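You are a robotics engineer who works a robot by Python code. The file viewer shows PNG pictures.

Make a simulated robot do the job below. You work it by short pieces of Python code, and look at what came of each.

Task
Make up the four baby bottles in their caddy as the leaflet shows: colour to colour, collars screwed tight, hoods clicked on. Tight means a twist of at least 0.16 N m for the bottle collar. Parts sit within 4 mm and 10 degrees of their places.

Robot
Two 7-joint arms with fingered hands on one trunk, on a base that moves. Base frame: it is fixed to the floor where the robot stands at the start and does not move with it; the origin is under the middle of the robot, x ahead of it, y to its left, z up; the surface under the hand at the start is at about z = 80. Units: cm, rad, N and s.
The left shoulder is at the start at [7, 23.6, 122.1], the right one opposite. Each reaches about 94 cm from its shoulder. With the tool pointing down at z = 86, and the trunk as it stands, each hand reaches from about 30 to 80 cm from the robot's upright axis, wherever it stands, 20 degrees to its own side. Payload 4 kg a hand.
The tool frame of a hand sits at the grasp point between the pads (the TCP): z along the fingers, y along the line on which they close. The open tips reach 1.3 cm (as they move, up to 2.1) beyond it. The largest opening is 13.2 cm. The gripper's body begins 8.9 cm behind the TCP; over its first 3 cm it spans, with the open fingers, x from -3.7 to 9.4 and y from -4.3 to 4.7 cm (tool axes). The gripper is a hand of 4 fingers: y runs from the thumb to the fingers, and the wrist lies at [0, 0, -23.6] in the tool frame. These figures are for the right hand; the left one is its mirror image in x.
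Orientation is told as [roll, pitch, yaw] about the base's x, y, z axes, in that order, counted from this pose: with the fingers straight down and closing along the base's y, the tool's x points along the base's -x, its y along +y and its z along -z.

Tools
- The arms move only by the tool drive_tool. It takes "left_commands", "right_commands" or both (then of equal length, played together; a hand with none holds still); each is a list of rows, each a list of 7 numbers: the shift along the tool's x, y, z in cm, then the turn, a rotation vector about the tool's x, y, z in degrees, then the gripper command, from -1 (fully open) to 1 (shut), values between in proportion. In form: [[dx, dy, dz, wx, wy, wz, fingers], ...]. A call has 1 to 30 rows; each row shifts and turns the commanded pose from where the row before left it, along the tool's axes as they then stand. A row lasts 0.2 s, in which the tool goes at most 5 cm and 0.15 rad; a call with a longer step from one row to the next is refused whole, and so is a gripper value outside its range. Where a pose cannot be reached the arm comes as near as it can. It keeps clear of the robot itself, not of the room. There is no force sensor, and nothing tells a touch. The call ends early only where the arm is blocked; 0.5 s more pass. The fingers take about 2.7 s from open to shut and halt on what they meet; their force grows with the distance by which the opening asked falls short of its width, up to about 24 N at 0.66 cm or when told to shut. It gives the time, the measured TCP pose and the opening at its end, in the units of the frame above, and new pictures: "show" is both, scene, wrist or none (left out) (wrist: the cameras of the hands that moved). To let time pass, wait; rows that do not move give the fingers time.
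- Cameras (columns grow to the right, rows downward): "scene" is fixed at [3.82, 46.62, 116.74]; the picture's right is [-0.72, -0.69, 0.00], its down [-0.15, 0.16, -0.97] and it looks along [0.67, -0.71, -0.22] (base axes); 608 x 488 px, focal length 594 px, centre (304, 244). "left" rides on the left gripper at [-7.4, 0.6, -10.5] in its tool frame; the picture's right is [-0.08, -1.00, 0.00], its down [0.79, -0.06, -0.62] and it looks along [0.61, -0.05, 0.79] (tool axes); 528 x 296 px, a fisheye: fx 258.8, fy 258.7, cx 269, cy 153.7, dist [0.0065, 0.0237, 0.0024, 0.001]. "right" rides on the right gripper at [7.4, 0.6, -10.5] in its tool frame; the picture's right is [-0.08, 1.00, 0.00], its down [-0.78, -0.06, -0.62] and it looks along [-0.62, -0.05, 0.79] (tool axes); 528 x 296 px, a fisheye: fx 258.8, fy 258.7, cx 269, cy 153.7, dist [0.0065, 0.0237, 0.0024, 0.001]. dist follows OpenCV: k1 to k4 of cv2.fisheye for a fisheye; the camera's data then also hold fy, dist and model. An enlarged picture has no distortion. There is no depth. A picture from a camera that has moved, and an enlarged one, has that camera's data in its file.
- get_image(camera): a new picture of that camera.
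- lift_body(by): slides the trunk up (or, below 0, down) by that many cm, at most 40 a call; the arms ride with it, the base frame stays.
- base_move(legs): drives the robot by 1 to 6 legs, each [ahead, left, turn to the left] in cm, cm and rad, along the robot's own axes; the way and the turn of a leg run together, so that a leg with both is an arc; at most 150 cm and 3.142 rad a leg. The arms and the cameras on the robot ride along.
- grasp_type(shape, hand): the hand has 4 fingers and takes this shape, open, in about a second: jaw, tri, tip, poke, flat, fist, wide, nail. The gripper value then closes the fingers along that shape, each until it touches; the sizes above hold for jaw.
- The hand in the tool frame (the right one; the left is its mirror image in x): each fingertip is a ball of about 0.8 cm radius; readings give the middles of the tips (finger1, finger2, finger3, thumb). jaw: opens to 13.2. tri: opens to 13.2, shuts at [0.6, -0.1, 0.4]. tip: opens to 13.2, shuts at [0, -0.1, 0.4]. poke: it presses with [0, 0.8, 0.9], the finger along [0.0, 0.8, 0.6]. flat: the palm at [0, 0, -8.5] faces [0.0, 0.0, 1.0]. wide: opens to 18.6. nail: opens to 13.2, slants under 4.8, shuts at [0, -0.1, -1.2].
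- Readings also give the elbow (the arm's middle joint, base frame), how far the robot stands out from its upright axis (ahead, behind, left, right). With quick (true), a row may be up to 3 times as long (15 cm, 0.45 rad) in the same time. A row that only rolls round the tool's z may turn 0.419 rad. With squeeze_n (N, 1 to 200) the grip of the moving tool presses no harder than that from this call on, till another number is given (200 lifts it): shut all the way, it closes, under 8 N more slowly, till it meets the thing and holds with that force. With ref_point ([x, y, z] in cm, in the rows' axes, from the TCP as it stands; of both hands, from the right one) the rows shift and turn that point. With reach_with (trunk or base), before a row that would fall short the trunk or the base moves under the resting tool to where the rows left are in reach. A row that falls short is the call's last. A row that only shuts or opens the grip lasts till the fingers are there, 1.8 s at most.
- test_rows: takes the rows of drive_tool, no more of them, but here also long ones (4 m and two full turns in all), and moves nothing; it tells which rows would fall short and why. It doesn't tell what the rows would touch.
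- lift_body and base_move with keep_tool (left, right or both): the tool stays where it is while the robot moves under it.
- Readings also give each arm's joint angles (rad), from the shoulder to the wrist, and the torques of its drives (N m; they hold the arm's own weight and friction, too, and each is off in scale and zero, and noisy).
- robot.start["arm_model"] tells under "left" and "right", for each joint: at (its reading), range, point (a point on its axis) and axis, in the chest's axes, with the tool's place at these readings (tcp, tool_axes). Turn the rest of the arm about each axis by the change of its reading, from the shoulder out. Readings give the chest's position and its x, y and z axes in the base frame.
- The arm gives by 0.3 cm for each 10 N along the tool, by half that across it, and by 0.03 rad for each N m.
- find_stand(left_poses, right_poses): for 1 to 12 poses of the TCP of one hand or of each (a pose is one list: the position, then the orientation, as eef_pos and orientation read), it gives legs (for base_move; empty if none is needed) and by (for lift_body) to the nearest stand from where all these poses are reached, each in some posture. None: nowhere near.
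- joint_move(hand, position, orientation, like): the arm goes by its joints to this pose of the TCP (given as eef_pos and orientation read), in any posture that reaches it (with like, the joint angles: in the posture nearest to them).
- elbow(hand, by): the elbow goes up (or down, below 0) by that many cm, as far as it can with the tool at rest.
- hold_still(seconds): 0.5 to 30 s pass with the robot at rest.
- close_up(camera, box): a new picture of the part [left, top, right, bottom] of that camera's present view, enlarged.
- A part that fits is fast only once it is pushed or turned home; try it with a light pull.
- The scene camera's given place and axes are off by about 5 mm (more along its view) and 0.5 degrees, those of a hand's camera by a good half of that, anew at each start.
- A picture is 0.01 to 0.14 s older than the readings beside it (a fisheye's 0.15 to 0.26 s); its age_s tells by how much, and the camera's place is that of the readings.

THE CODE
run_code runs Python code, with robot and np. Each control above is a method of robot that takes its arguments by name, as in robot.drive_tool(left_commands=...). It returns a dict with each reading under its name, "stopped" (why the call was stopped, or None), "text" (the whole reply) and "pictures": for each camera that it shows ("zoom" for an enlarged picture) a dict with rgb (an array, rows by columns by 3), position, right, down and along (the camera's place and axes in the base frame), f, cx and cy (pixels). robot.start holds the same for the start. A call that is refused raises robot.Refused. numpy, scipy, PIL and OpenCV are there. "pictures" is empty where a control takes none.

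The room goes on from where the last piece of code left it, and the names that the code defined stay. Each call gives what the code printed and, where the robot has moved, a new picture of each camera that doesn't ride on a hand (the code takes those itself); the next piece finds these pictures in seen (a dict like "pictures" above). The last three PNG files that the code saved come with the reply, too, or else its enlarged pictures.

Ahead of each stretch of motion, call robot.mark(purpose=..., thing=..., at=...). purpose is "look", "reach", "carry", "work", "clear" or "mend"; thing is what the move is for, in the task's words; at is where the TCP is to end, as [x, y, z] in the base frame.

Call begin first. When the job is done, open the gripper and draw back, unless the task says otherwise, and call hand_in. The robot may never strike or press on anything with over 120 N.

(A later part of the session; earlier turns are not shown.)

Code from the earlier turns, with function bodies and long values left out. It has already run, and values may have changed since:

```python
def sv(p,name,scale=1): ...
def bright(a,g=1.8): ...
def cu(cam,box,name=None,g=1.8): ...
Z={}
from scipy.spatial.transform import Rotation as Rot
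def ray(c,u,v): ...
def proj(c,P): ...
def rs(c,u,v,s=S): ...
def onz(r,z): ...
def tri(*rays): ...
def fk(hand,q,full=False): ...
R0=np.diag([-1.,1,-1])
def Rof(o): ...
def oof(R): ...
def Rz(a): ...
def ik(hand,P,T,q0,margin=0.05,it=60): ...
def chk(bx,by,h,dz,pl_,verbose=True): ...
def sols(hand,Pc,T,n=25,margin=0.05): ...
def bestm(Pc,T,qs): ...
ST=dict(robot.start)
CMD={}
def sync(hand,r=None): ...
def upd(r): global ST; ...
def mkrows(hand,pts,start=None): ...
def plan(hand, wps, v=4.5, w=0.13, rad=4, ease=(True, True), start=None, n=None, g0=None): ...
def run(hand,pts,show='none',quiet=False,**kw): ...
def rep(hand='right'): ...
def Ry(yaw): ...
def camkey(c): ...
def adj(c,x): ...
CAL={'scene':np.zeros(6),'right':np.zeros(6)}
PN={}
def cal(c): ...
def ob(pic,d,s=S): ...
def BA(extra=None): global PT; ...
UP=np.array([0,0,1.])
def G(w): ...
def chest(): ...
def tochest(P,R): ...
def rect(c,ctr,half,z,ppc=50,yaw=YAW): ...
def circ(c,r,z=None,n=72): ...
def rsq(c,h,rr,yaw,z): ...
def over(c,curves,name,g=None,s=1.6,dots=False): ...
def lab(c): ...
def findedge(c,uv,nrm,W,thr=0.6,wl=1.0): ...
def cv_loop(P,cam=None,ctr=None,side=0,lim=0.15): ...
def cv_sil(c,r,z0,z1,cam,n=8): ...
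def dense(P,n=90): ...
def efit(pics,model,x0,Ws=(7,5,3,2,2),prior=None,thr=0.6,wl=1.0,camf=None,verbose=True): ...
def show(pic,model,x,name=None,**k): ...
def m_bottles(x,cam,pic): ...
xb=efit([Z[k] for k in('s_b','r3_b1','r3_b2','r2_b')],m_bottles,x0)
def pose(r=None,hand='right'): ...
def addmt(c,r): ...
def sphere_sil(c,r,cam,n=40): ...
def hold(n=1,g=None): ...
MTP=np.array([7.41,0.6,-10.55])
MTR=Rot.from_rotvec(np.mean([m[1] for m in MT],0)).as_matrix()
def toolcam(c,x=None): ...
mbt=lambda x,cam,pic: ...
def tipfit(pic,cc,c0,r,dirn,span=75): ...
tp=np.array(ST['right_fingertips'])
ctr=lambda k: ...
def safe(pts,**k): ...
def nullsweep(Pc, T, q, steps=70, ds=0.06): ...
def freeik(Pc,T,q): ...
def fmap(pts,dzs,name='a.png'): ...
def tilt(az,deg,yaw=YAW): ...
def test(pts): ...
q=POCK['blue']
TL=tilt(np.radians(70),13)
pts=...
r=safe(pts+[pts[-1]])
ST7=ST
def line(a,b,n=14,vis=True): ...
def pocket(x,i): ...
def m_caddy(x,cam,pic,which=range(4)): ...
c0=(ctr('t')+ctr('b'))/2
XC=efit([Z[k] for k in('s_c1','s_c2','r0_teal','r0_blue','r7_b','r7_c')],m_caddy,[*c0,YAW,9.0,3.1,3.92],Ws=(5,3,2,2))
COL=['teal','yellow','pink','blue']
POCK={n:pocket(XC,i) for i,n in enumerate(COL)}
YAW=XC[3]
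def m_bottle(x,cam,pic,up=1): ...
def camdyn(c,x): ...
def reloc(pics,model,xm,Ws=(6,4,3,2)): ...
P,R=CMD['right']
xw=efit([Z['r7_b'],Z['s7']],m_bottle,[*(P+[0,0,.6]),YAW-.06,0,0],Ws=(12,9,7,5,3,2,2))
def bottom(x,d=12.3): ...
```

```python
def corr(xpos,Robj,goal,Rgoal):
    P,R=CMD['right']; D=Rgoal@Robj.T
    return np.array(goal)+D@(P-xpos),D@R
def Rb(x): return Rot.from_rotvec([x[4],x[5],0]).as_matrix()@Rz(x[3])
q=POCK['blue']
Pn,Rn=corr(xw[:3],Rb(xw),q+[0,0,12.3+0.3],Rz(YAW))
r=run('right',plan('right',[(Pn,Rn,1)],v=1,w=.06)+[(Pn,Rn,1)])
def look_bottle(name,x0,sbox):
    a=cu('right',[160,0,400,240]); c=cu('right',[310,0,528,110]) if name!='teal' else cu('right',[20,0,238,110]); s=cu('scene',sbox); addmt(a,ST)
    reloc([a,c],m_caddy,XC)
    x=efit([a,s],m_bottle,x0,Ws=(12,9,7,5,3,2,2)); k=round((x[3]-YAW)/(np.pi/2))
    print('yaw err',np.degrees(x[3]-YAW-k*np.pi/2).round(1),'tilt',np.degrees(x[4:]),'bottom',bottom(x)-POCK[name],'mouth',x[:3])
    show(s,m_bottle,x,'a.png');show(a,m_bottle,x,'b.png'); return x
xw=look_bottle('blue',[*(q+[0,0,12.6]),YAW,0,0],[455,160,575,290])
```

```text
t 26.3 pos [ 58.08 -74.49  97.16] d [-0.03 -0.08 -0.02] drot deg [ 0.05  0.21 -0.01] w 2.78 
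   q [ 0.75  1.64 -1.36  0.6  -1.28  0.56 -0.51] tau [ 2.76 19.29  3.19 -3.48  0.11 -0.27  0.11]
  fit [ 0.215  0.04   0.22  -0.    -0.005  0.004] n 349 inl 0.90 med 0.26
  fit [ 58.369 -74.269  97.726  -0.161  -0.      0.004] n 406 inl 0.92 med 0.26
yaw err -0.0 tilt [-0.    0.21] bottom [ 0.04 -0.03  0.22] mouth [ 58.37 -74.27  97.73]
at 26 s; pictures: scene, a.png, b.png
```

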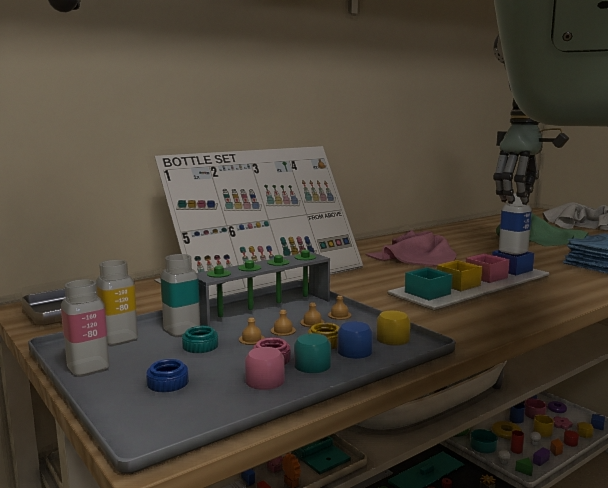

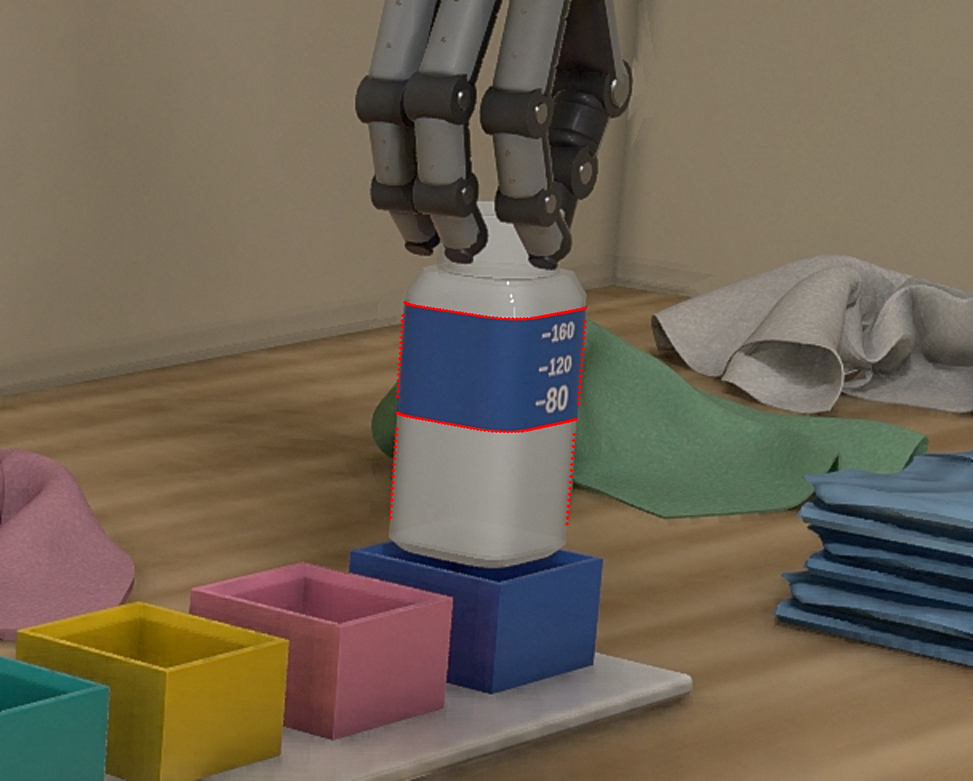

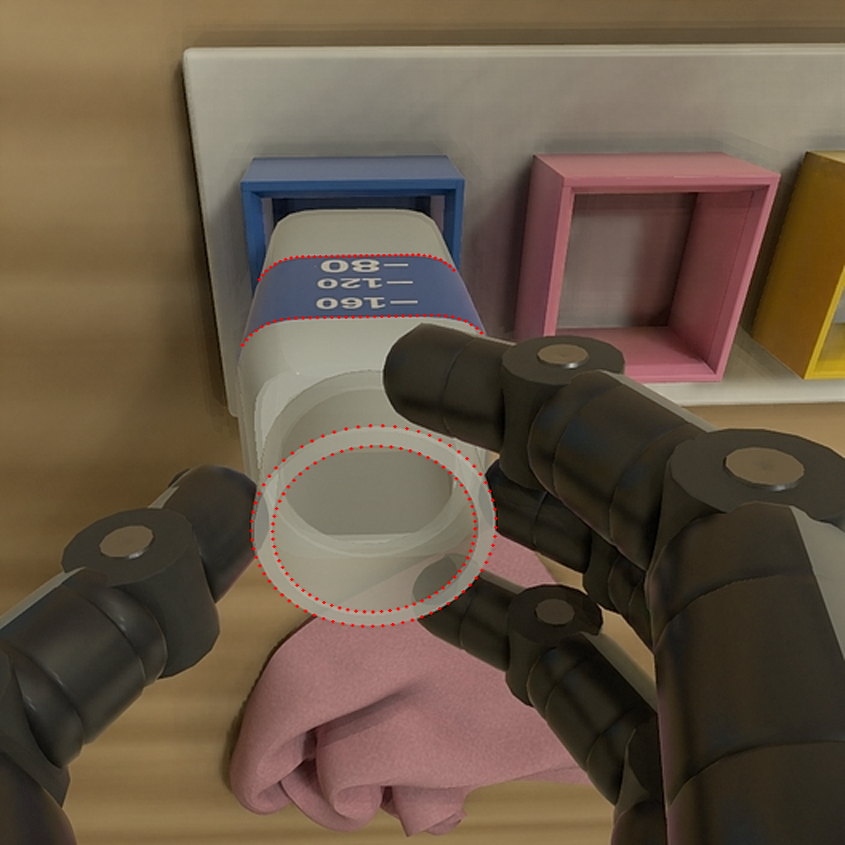

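```python
P,R=CMD['right']; Pn=P+[-.04,.03,-4.22]
r=safe(plan('right',[(Pn,R,1)],v=1.0)+[(Pn,R,1)]); print(r['chest position'],r['right_fingertips'])
xw=look_bottle('blue',[*(q+[0,0,8.3]),YAW,0,0],[455,160,575,290])
```

```text
t 28.0 pos [ 58.05 -74.4   93.11] d [-0.02 -0.02  0.15] drot deg [ 0.05  0.21 -0.01] w 2.78 
   q [ 0.75  1.62 -1.56  0.68 -1.06  0.67 -0.33] tau [ 3.21 17.11  2.85 -4.55  0.21 -0.09  0.11]
[13.47, -0.94, 134.07] [[2.31, 1.23, 0.53], [0.07, 2.71, 0.53], [-2.24, 1.34, 0.45], [-0.04, -2.85, 0.44]]
  fit [ 0.012 -0.006  0.116 -0.    -0.002  0.002] n 298 inl 0.93 med 0.23
  fit [ 58.286 -74.15   93.575  -0.161  -0.002   0.002] n 378 inl 0.96 med 0.25
yaw err -0.0 tilt [-0.13  0.11] bottom [-0.02  0.06 -3.93] mouth [ 58.29 -74.15  93.57]
at 28 s; pictures: scene, a.png, b.png
```

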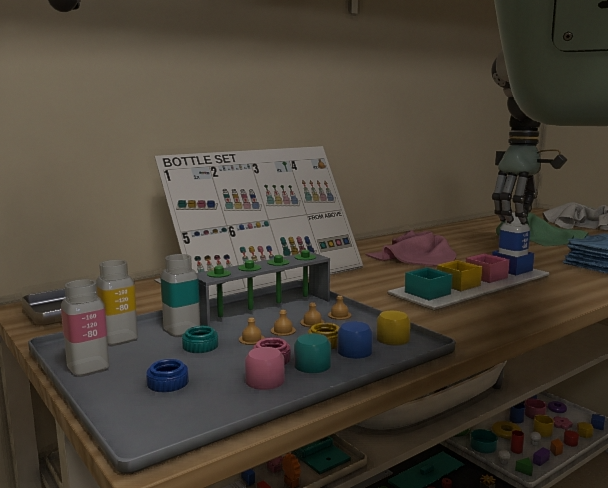

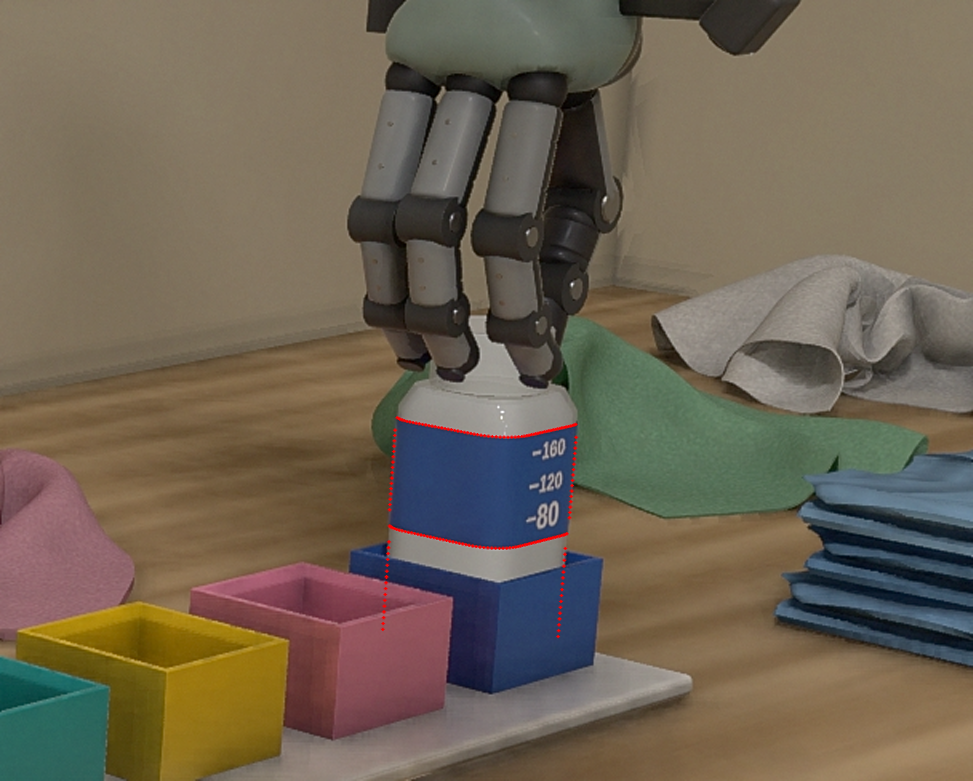

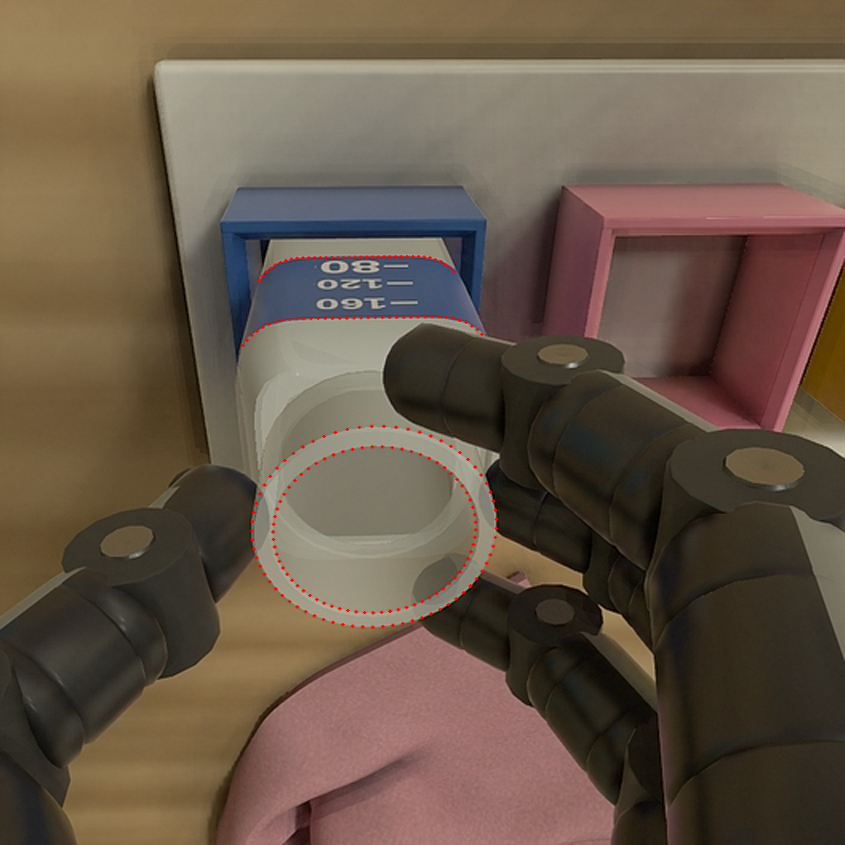

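```python
xb=efit([Z[k] for k in('s_b','r3_b1','r3_b2','r2_b')],m_bottles,xb,Ws=(4,3,2))
BOT={n:(np.array([xb[3*i],xb[3*i+1],xb[12]]),xb[3*i+2]) for i,n in enumerate(['blue','pink','yellow','teal'])}
def to_bottle(name):
    P,R=CMD['right']; p,yw=BOT[name]; g=G(5.6)
    wps=[(P+[0,0,4.5],R,g)]
    if P[1]<-52: wps+=[([63.5,-43,98],TL,g)]
    wps+=[([67,-27,98],TL,g),([p[0]-2,p[1]-4,98],Ry(yw),g),([p[0],p[1],95.2],Ry(yw),g)]
    pts=plan('right',wps,v=4.5,rad=3,g0=g); print(test(pts))
    assert 'every' in test(pts)
    robot.mark(purpose='clear',thing='bottle in its pocket',at=list(P+[0,0,4.5]))
    run('right',hold(1,g),quiet=True); print(ST['right_fingertips'])
    robot.mark(purpose='reach',thing=name+' bottle',at=[p[0],p[1],92.4])
    r=run('right',pts+[pts[-1]])
    a=cu('right',[170,20,400,250]); addmt(a,ST)
    P,R=CMD['right']; x=efit([a],mbt,[*(R.T@(p-P)),0,0,0],camf=lambda c,x:toolcam(c),prior=[9,9,9,9,1e-3,1e-3],Ws=(12,9,7,5,3,2))
    print('bottle by hand camera',P+R@x[:3],'map',p); over(a,[circ(p,2.05)],'a.png'); return x
xt=to_bottle('pink')
```

```text
fit [77.686  5.033 -0.255 79.684 12.522 -0.163 86.24   4.087 -0.159 82.004 -4.894 -0.138 92.932  2.05   2.542  1.203  3.352  7.341] n 1347 inl 0.88 med 0.30
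every row is in reach
[[2.35, 3.58, 0.49], [-0.01, 3.79, 0.58], [-2.24, 3.66, 0.56], [0.01, -3.89, 0.44]]
t 35.6 pos [79.79 12.46 95.16] d [ 0.11 -0.06 -0.04] drot deg [-0.01  0.29 -0.1 ] w 5.61 
   q [ 1.62  0.13 -2.04  0.88 -1.23  0.33  1.34] tau [26.43 -0.17  5.75 -2.49  0.2  -0.37  0.1 ]
  fit [ 0.105 -0.281  2.221  0.001 -0.    -0.001] n 213 inl 0.83 med 0.30
bottle by hand camera [79.53 12.26 92.98] map [79.68 12.52 92.93]
at 36 s; pictures: scene, a.png
```

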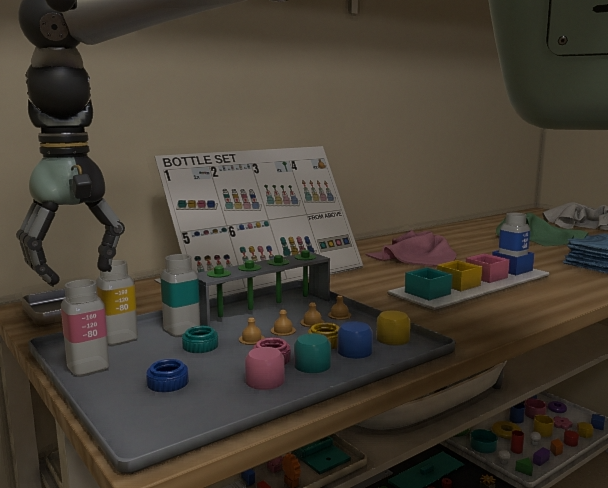

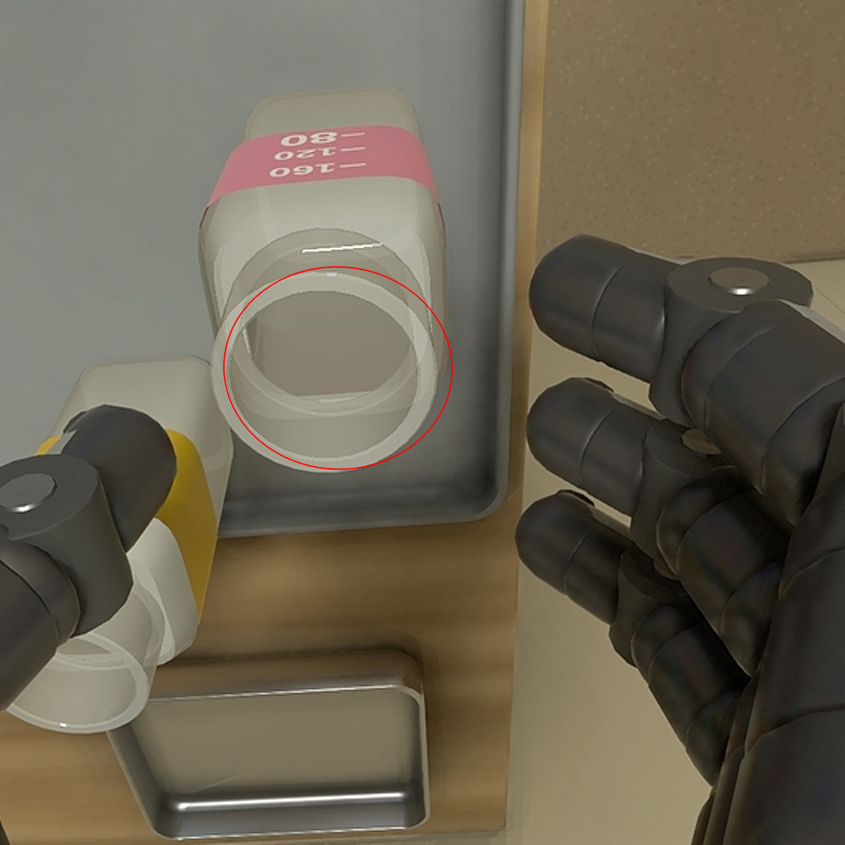

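```python
CALT=CAL['right'].copy(); CALT[:3]+=MTR.T@np.array([0.08,-0.19,0.05])
def toolcam(c,x=None):
    d=dict(c); d['position']=MTP; d['right'],d['down'],d['along']=MTR.T; return adj(d,CALT)
for i in range(4): tipfit(Z['r5_b'],toolcam(Z['r5_b']),tp[i],.8+.1*(i==3),[0,-1,.4] if i<3 else [0,1,1.2])
xt=xt+[0.08,-0.19,0.05,0,0,0]
def grip_bottle(xt):
    P,R=CMD['right']; tg=P+R@(xt[:3]-[0,0,-.5])
    pts=plan('right',[(np.r_[tg[:2],tg[2]+1.6],R,G(5.6)),(tg,R,G(5.2))],v=1.3,rad=0)
    r=run('right',pts+[(tg,R,1.0)]*3,squeeze_n=10); print(r['right_fingertips'])
    a=cu('right',[170,20,400,250])
    x=efit([a],mbt,[0,0,-.5,0,0,0],camf=lambda c,x:toolcam(c),Ws=(12,9,7,5,3,2)); sv(a,'a.png',1.6); return x
xt=grip_bottle(xt)
```

```text
fit [2.302 3.56  0.498 0.788] n 33 inl 0.97 med 0.20
  fit [-0.008  3.53   0.433  0.769] n 34 inl 1.00 med 0.27
  fit [-2.346  3.601  0.41   0.817] n 33 inl 1.00 med 0.43
  fit [ 0.024 -3.766  0.221  0.975] n 33 inl 0.97 med 0.19
t 38.5 pos [79.55 11.97 92.4 ] d [ 0.12 -0.12 -0.03] drot deg [-0.01  0.29 -0.22] w 2.96 
   q [ 1.57  0.14 -2.04  0.88 -1.2   0.3   1.34] tau [26.54 -0.82  5.1  -2.34  0.12 -0.29  0.08]
[[2.28, 1.43, 0.59], [-0.04, 2.65, 0.5], [-2.33, 1.53, 0.64], [-0.01, -2.94, 0.37]]
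  fit [ 0.021 -0.028 -0.517  0.003 -0.008 -0.005] n 213 inl 0.89 med 0.24
at 39 s; pictures: scene, a.png
```

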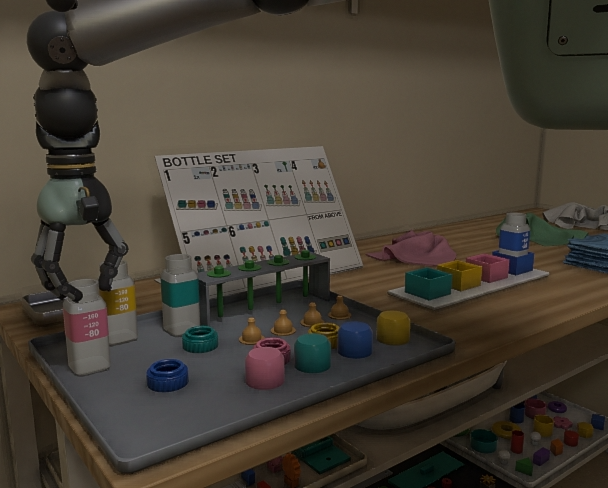

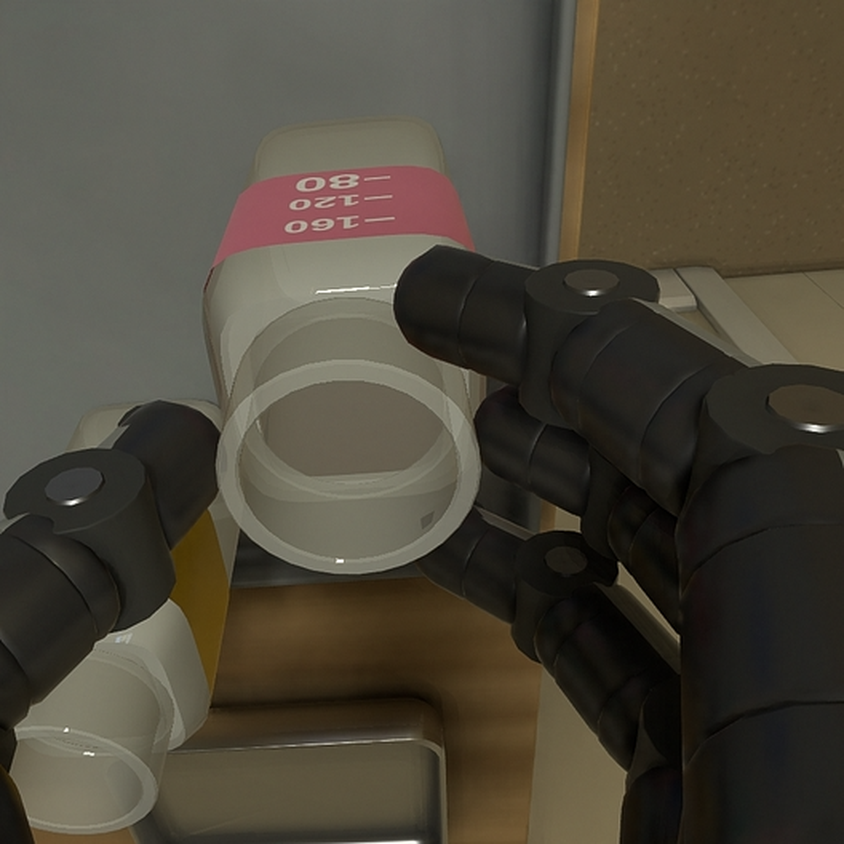

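```python
SB={'blue':[455,160,575,290],'pink':[430,165,550,295],'yellow':[400,172,520,302],'teal':[368,180,488,310]}
def carry_bottle(name,first):
    P,R=CMD['right']; q=POCK[name]; wps=[(P+[0,0,first[0]],R,1)]+[(w,Ry(YAW),1) for w in first[1]]+[([66,-26,99.5],TL,1)]
    if name!='teal': wps+=[([63.5,-42,99.5],TL,1),([q[0]+.7,q[1]+4,99.5],Ry(YAW),1)]
    else: wps+=[([64.3,-38,99.5],TL,1)]
    wps+=[([q[0],q[1],97.9],Ry(YAW),1)]
    pts=plan('right',wps,v=4.2,rad=4)
    robot.mark(purpose='carry',thing=name+' bottle',at=[q[0],q[1],93])
    r=safe(pts+[pts[-1]]); print(r['right_fingertips'])
    a=cu('right',[160,0,400,240]); xt=efit([a],mbt,[0,0,-.5,0,0,0],camf=lambda c,x:toolcam(c),Ws=(15,12,9,7,5,3,2))
    P,R=CMD['right']; Rw=R@Rot.from_rotvec([xt[4],xt[5],0]).as_matrix()@R0@Rz(xt[3]); tl=np.cross(UP,Rw[:,2])
    return look_bottle(name,[*(P+R@xt[:3]),np.arctan2(Rw[1,0],Rw[0,0]),tl[0],tl[1]],SB[name])
xw=carry_bottle('pink',(7,[[70,3,99.5]]))
```

```text
t 44.4 pos [ 59.76 -65.27  97.96] d [0.03 0.09 0.06] drot deg [ 0.06 -0.01 -0.28] w 2.73 
   q [ 1.01  1.89 -1.47  1.32 -1.19  0.27  0.04] tau [ 2.33 12.32  7.36 -1.93  0.03 -0.38  0.1 ]
[[2.31, 1.07, 0.54], [-0.03, 2.64, 0.42], [-2.21, 1.4, 0.54], [0.06, -2.7, 0.29]]
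  fit [-0.06  -0.004 -0.524 -0.033  0.01   0.006] n 211 inl 0.90 med 0.25
  fit [-0.022  0.012  0.186 -0.001 -0.001  0.   ] n 321 inl 0.90 med 0.25
  fit [ 60.05  -65.274  98.301  -0.202  -0.006   0.005] n 408 inl 0.92 med 0.26
yaw err -2.3 tilt [-0.36  0.29] bottom [0.26 0.01 0.8 ] mouth [ 60.05 -65.27  98.3 ]
at 44 s; pictures: scene, a.png, b.png
```

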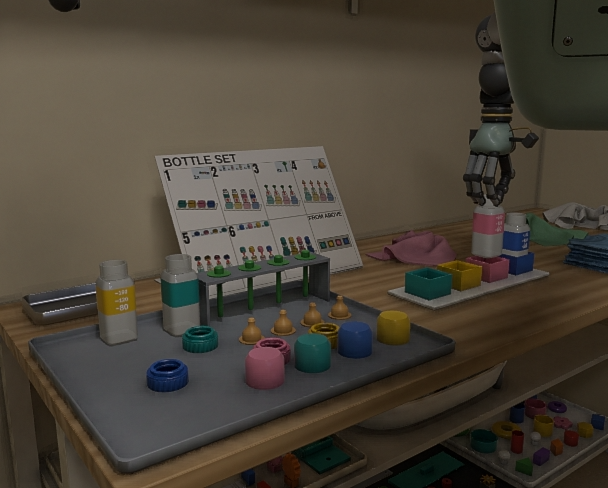

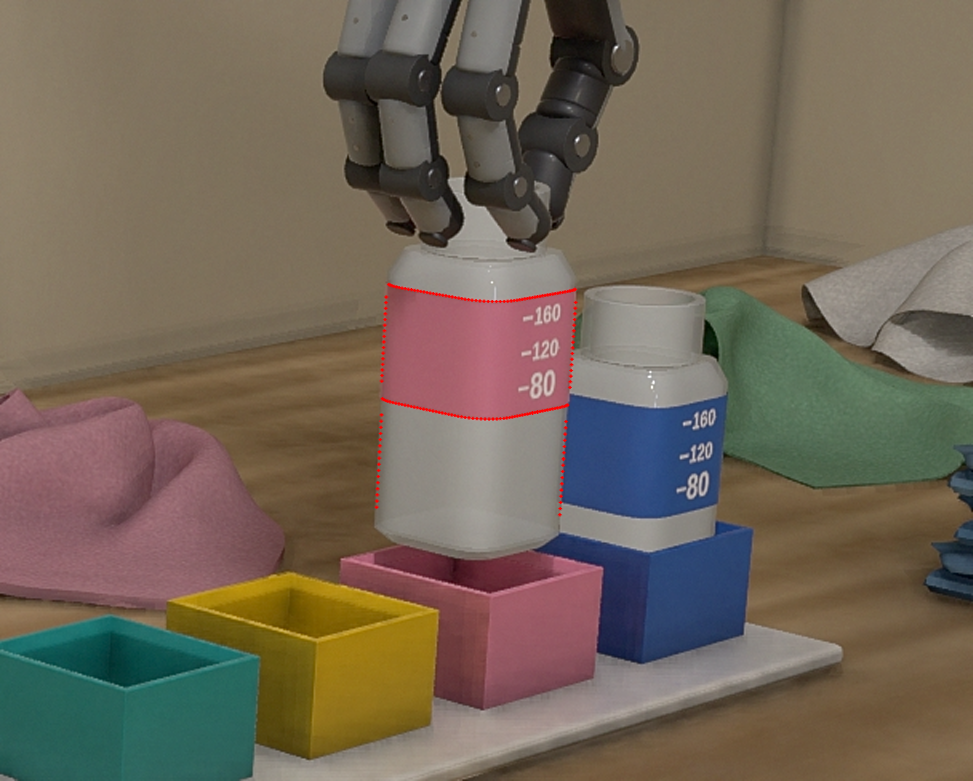

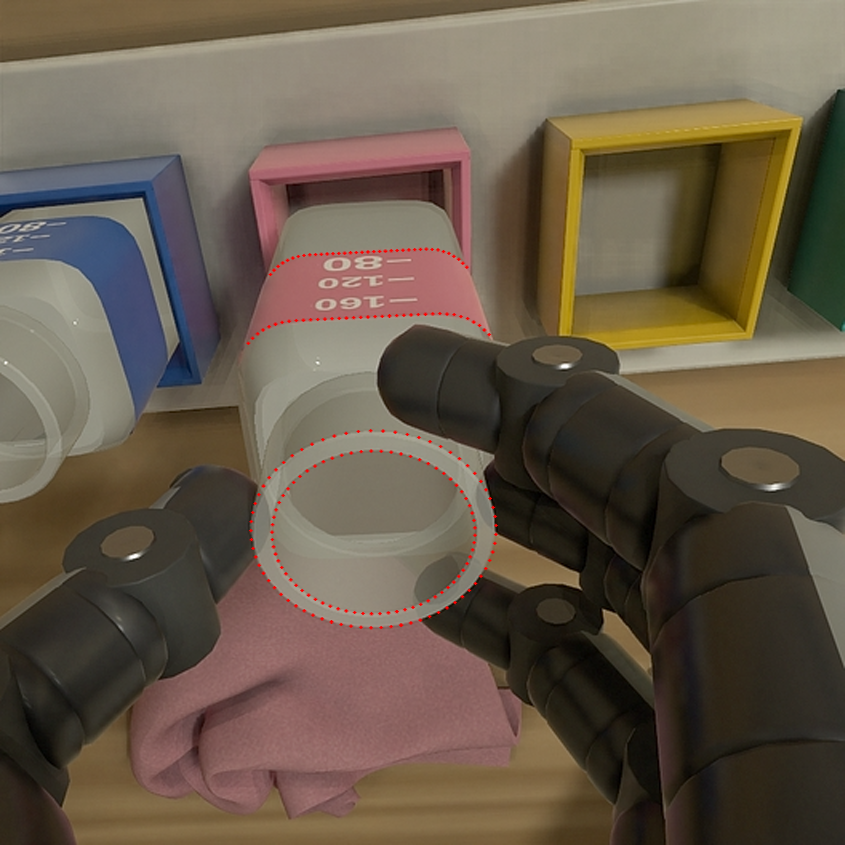

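```python
def insert_bottle(name,xw):
    q=POCK[name]; k=round((xw[3]-YAW)/(np.pi/2))
    Pn,Rn=corr(xw[:3],Rb(xw),q+[0,0,12.3+0.25],Rz(YAW+k*np.pi/2)); Pe=Pn-[0,0,4.2]
    pts=[(Pn,Rn,1),(Pn-[0,0,.3],Rn,1)]+[(Pn-[0,0,d],Rn,1) for d in(1.1,2.1,3.1,3.8,4.2,4.2)]
    r=safe(pts)
    return look_bottle(name,[*(q+[0,0,8.35]),YAW+k*np.pi/2,0,0],SB[name])
xw=insert_bottle('pink',xw)
```

```text
t 46.2 pos [ 59.38 -65.52  93.14] d [-0.03 -0.07 -0.01] drot deg [ 0.    0.06 -0.08] w 2.73 
   q [ 1.    1.85 -1.61  1.3  -1.02  0.3   0.03] tau [ 2.04 12.64  6.31 -2.12  0.21 -0.29  0.02]
  fit [ 0.167  0.257 -0.014 -0.001 -0.     0.   ] n 260 inl 0.97 med 0.25
  fit [ 59.668 -65.303  93.633  -0.162  -0.008  -0.   ] n 377 inl 0.89 med 0.28
yaw err -0.0 tilt [-0.46 -0.03] bottom [-0.05 -0.04 -3.87] mouth [ 59.67 -65.3   93.63]
at 46 s; pictures: scene, a.png, b.png
```

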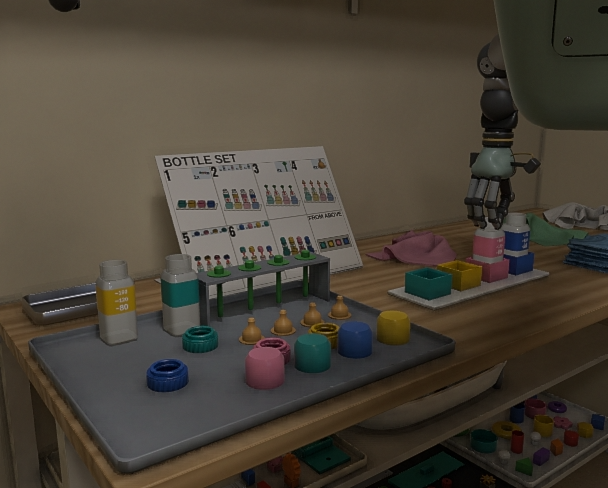

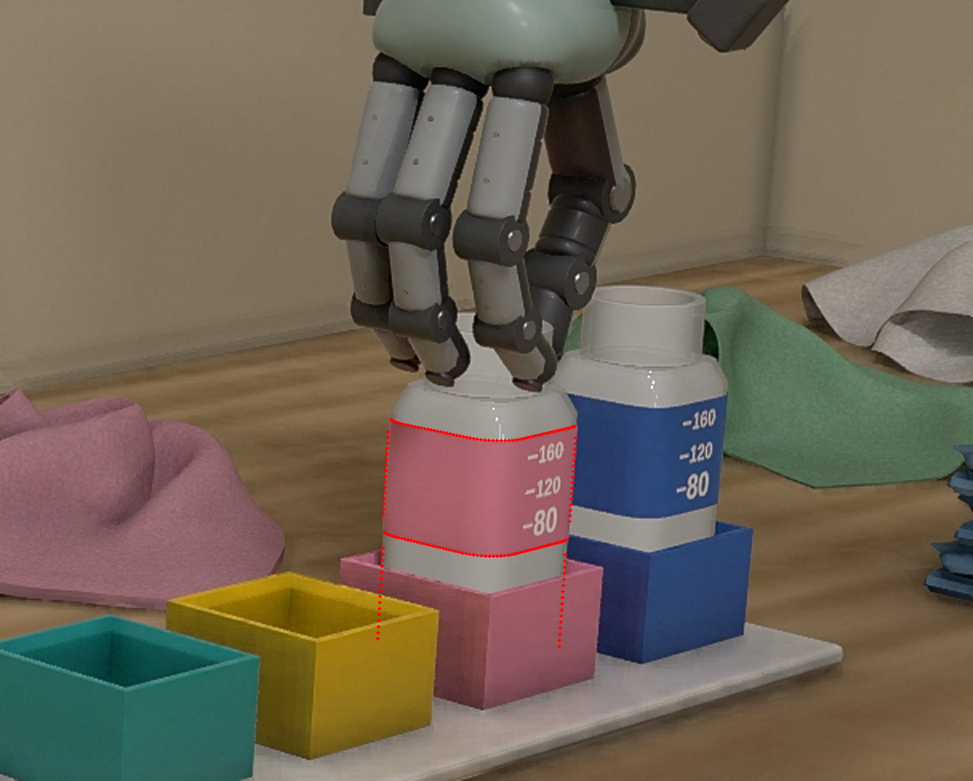

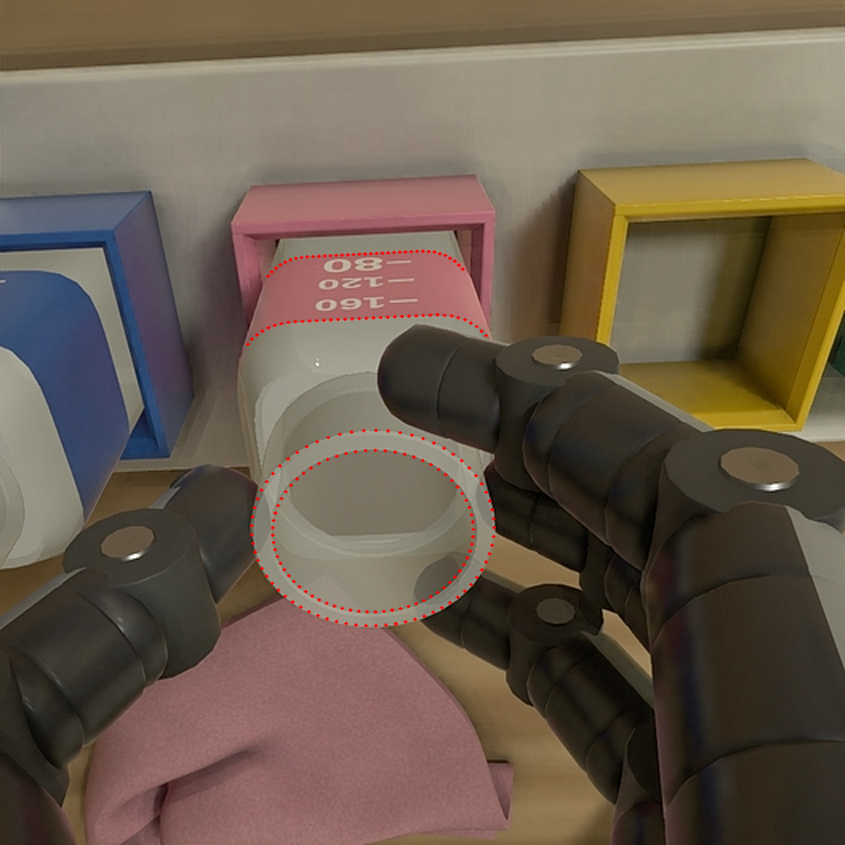

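```python
xt=to_bottle('yellow')
```

```text
every row is in reach
[[2.32, 3.61, 0.46], [0.02, 3.75, 0.52], [-2.3, 3.55, 0.53], [0.06, -3.91, 0.35]]
t 53.3 pos [86.37  3.98 95.29] d [ 0.13 -0.11  0.09] drot deg [ 0.09 -0.13 -0.24] w 5.69 
   q [ 1.57  0.21 -2.02  0.66 -1.28  0.35  1.04] tau [27.26 -1.2   3.83 -2.94  0.15 -0.23  0.03]
  fit [ 0.239 -0.345  2.331  0.002 -0.    -0.   ] n 214 inl 0.86 med 0.26
bottle by hand camera [85.95  3.78 92.87] map [86.24  4.09 92.93]
at 53 s; pictures: scene, a.png
```

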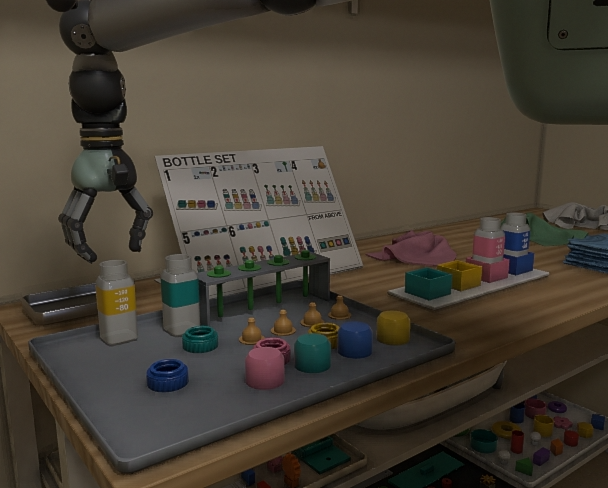

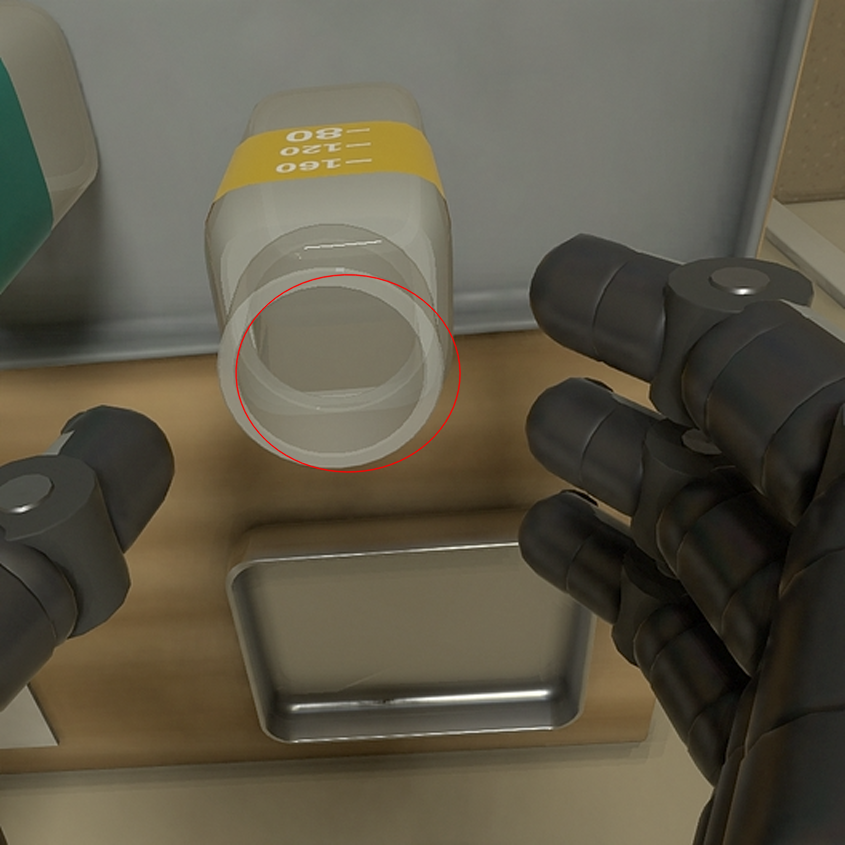

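```python
xt=grip_bottle(xt)
assert abs(xt[:2]).max()<.3 and 2.5<ST['right_width']<3.6
xw=carry_bottle('yellow',(7,[[72,4,99.5]]))
```

```text
t 56.3 pos [86.09  3.79 92.36] d [ 0.14  0.01 -0.01] drot deg [-0.02 -0.11 -0.18] w 3.01 
   q [ 1.52  0.21 -2.02  0.64 -1.24  0.33  1.04] tau [27.63  0.18  4.31 -2.32  0.14 -0.36  0.06]
[[2.21, 1.35, 0.65], [-0.01, 2.75, 0.55], [-2.31, 1.41, 0.54], [0.05, -2.94, 0.28]]
  fit [ 0.028 -0.026 -0.523 -0.002 -0.001  0.   ] n 211 inl 0.89 med 0.24
t 62.3 pos [ 61.02 -56.44  97.75] d [-0.15  0.04 -0.15] drot deg [0.2  0.14 0.06] w 2.76 
   q [ 0.94  1.92 -1.36  1.63 -1.16  0.18  0.31] tau [ 2.71 12.69  7.44 -1.35  0.18 -0.37  0.1 ]
[[2.3, 1.15, 0.48], [-0.04, 2.58, 0.53], [-2.28, 1.42, 0.51], [-0.03, -2.78, 0.32]]
  fit [-0.038 -0.002 -0.517 -0.036  0.024 -0.004] n 212 inl 0.91 med 0.25
  fit [ 0.049  0.017  0.03  -0.     0.     0.   ] n 223 inl 0.96 med 0.24
  fit [ 61.246 -56.395  98.314  -0.197  -0.013  -0.004] n 404 inl 0.90 med 0.45
yaw err -2.0 tilt [-0.77 -0.22] bottom [ 0.12 -0.08  0.81] mouth [ 61.25 -56.4   98.31]
at 62 s; pictures: scene, a.png, b.png
```

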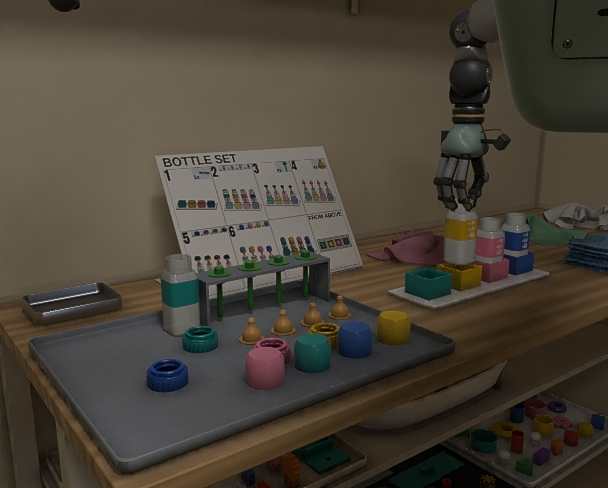

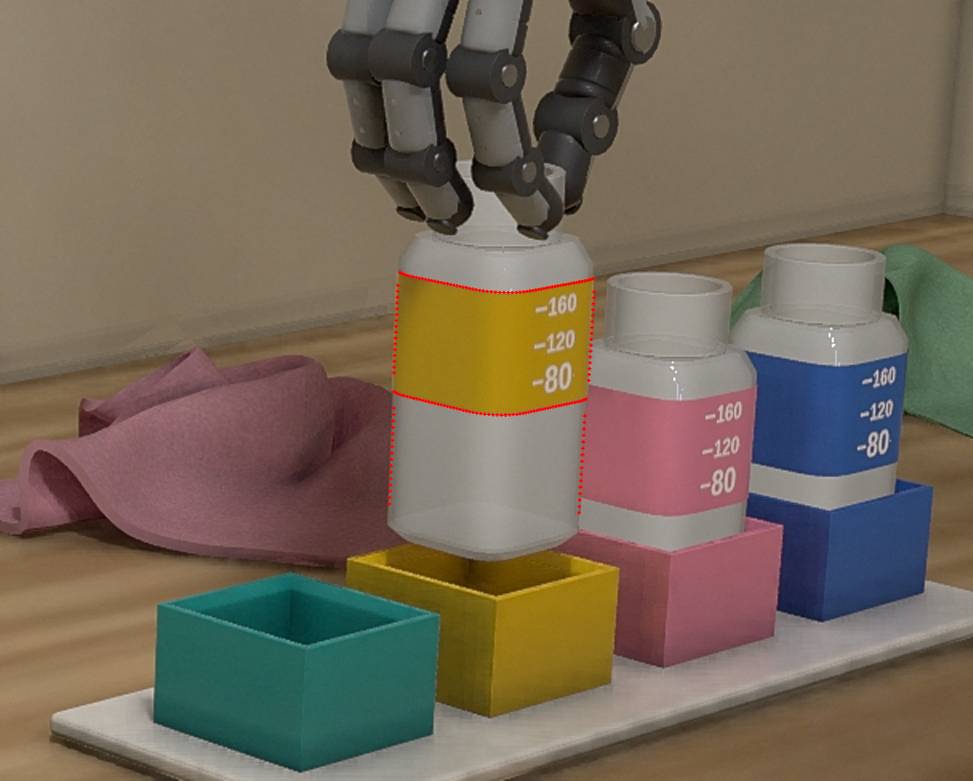

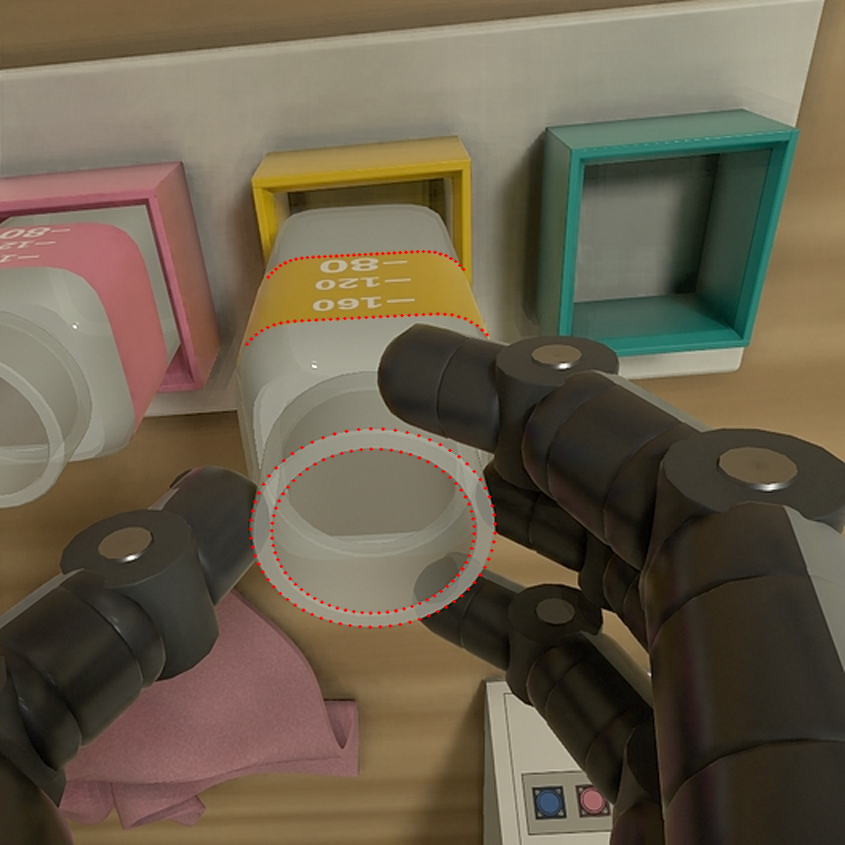

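```python
xw=insert_bottle('yellow',xw)
assert xw[2]<93.8
xt=to_bottle('teal')
```

```text
t 63.9 pos [ 60.94 -56.62  93.17] d [-0.16 -0.06  0.03] drot deg [ 0.13 -0.07 -0.49] w 2.76 
   q [ 0.91  1.87 -1.47  1.58 -1.03  0.19  0.29] tau [ 3.43 12.89  6.85 -1.41  0.2  -0.26  0.08]
  fit [ 0.206  0.045 -0.004 -0.     0.001  0.001] n 195 inl 0.89 med 0.25
  fit [ 61.169 -56.28   93.685  -0.169  -0.012   0.004] n 384 inl 0.92 med 0.32
yaw err -0.4 tilt [-0.67  0.2 ] bottom [-0.04  0.05 -3.82] mouth [ 61.17 -56.28  93.69]
every row is in reach
[[2.36, 3.59, 0.49], [0.01, 3.73, 0.43], [-2.3, 3.64, 0.57], [-0.01, -3.92, 0.35]]
t 70.4 pos [81.98 -4.87 95.27] d [-0.02  0.02  0.07] drot deg [ 0.13  0.1  -0.27] w 5.66 
   q [ 1.65  0.6  -1.97  1.24 -1.25  0.17  1.18] tau [24.3  -0.75  7.22 -1.29  0.24 -0.31  0.1 ]
  fit [ 0.223 -0.263  2.345 -0.003 -0.    -0.001] n 214 inl 0.83 med 0.25
bottle by hand camera [81.75 -5.12 92.86] map [82.   -4.89 92.93]
at 70 s; pictures: scene, b.png, a.png
```

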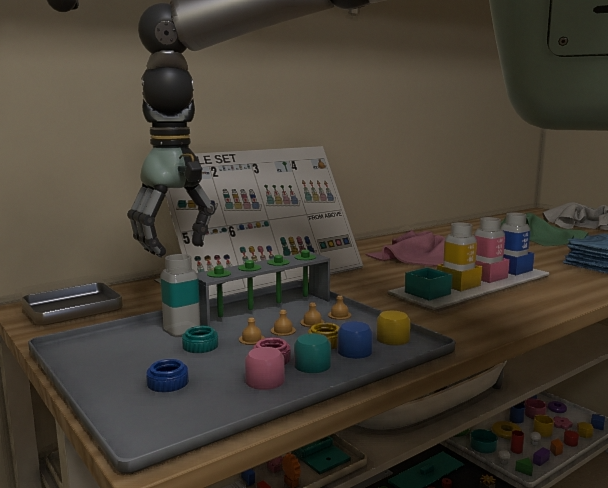

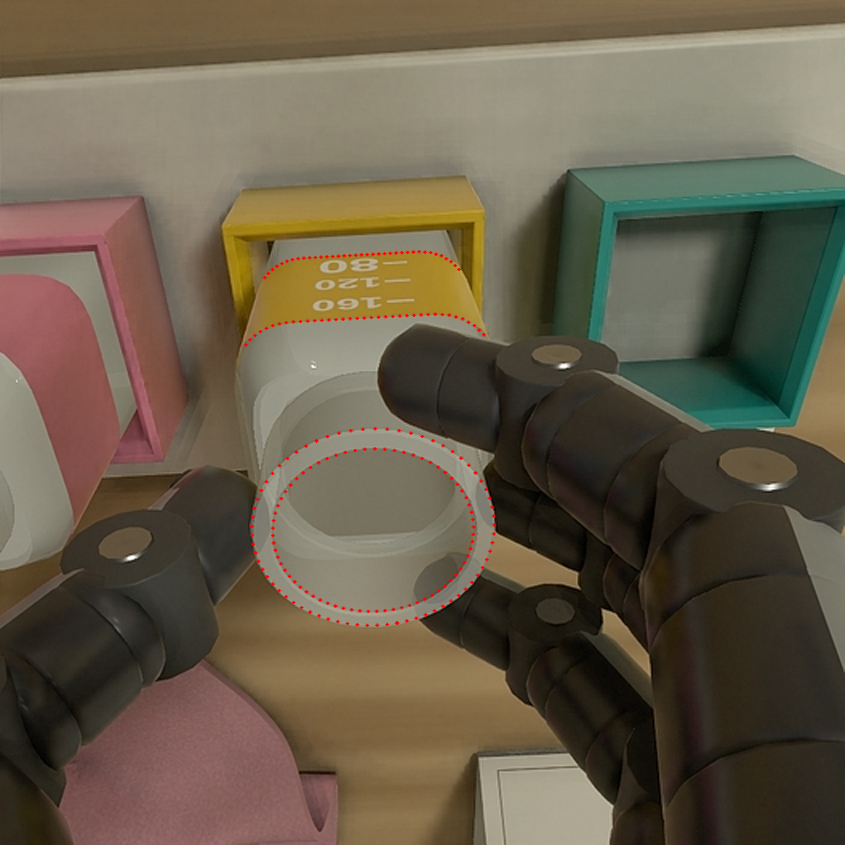

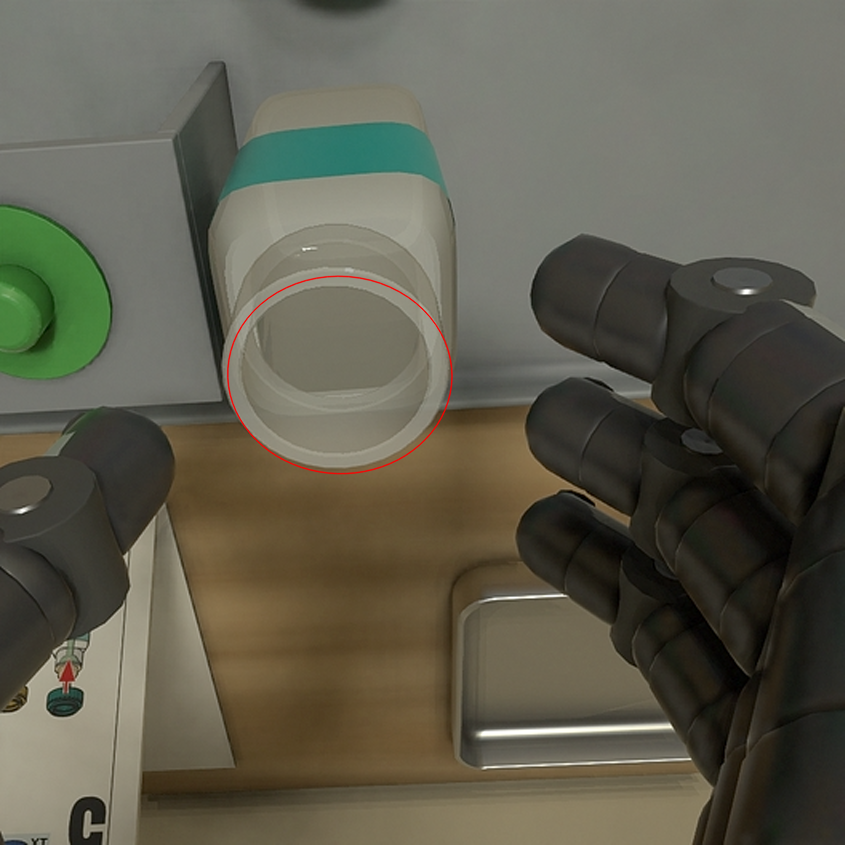

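```python
xt=grip_bottle(xt)
assert abs(xt[:2]).max()<.3 and 2.5<ST['right_width']<3.6
def carry_bottle(name,first):
    P,R=CMD['right']; q=POCK[name]; wps=[(P+[0,.2,1.0],R,1),(P+[0,1.6,7],R,1)]+[(w,Ry(YAW),1) for w in first[1]]+[([66,-26,99.5],TL,1)]
    wps+=[([64.3,-38,99.5],TL,1),([q[0],q[1],97.9],Ry(YAW+.035),1)]
    pts=plan('right',wps,v=4.2,rad=4)
    robot.mark(purpose='carry',thing=name+' bottle',at=[q[0],q[1],93])
    r=safe(pts+[pts[-1]]); print(r['right_fingertips'])
    a=cu('right',[160,0,400,240]); xt=efit([a],mbt,[0,0,-.5,0,0,0],camf=lambda c,x:toolcam(c),Ws=(15,12,9,7,5,3,2))
    P,R=CMD['right']; Rw=R@Rot.from_rotvec([xt[4],xt[5],0]).as_matrix()@R0@Rz(xt[3]); tl=np.cross(UP,Rw[:,2])
    return look_bottle(name,[*(P+R@xt[:3]),np.arctan2(Rw[1,0],Rw[0,0]),tl[0],tl[1]],SB[name])
xw=carry_bottle('teal',(7,[[71,-1.5,99.5]]))
```

```text
t 73.4 pos [81.91 -5.24 92.45] d [ 0.16 -0.12  0.09] drot deg [ 0.13  0.1  -0.27] w 2.97 
   q [ 1.6   0.59 -2.    1.22 -1.19  0.16  1.18] tau [24.31 -1.22  6.93 -1.23  0.11 -0.33  0.07]
[[2.36, 1.41, 0.54], [-0.04, 2.7, 0.59], [-2.36, 1.44, 0.56], [0.02, -3.1, 0.49]]
  fit [ 0.01  -0.066 -0.552 -0.001 -0.016 -0.004] n 210 inl 0.88 med 0.25
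t 78.3 pos [ 62.49 -47.54  97.92] d [-0.12  0.06  0.02] drot deg [-0.06 -0.05 -0.17] w 2.8 
   q [ 1.2   1.84 -1.45  1.83 -1.32  0.03  0.51] tau [ 4.13  7.25  8.31  0.12  0.06 -0.33  0.14]
[[2.26, 1.04, 0.55], [0.01, 2.6, 0.55], [-2.29, 1.4, 0.5], [-0.01, -2.8, 0.3]]
  fit [-0.045 -0.07  -0.568 -0.028  0.005  0.001] n 210 inl 0.91 med 0.25
  fit [ 0.001 -0.014  0.058 -0.    -0.     0.001] n 236 inl 0.93 med 0.24
  fit [ 62.679 -47.462  98.48   -0.158  -0.01    0.002] n 403 inl 0.91 med 0.26
yaw err 0.2 tilt [-0.57  0.13] bottom [0.04 0.02 0.98] mouth [ 62.68 -47.46  98.48]
at 78 s; pictures: scene, a.png, b.png
```

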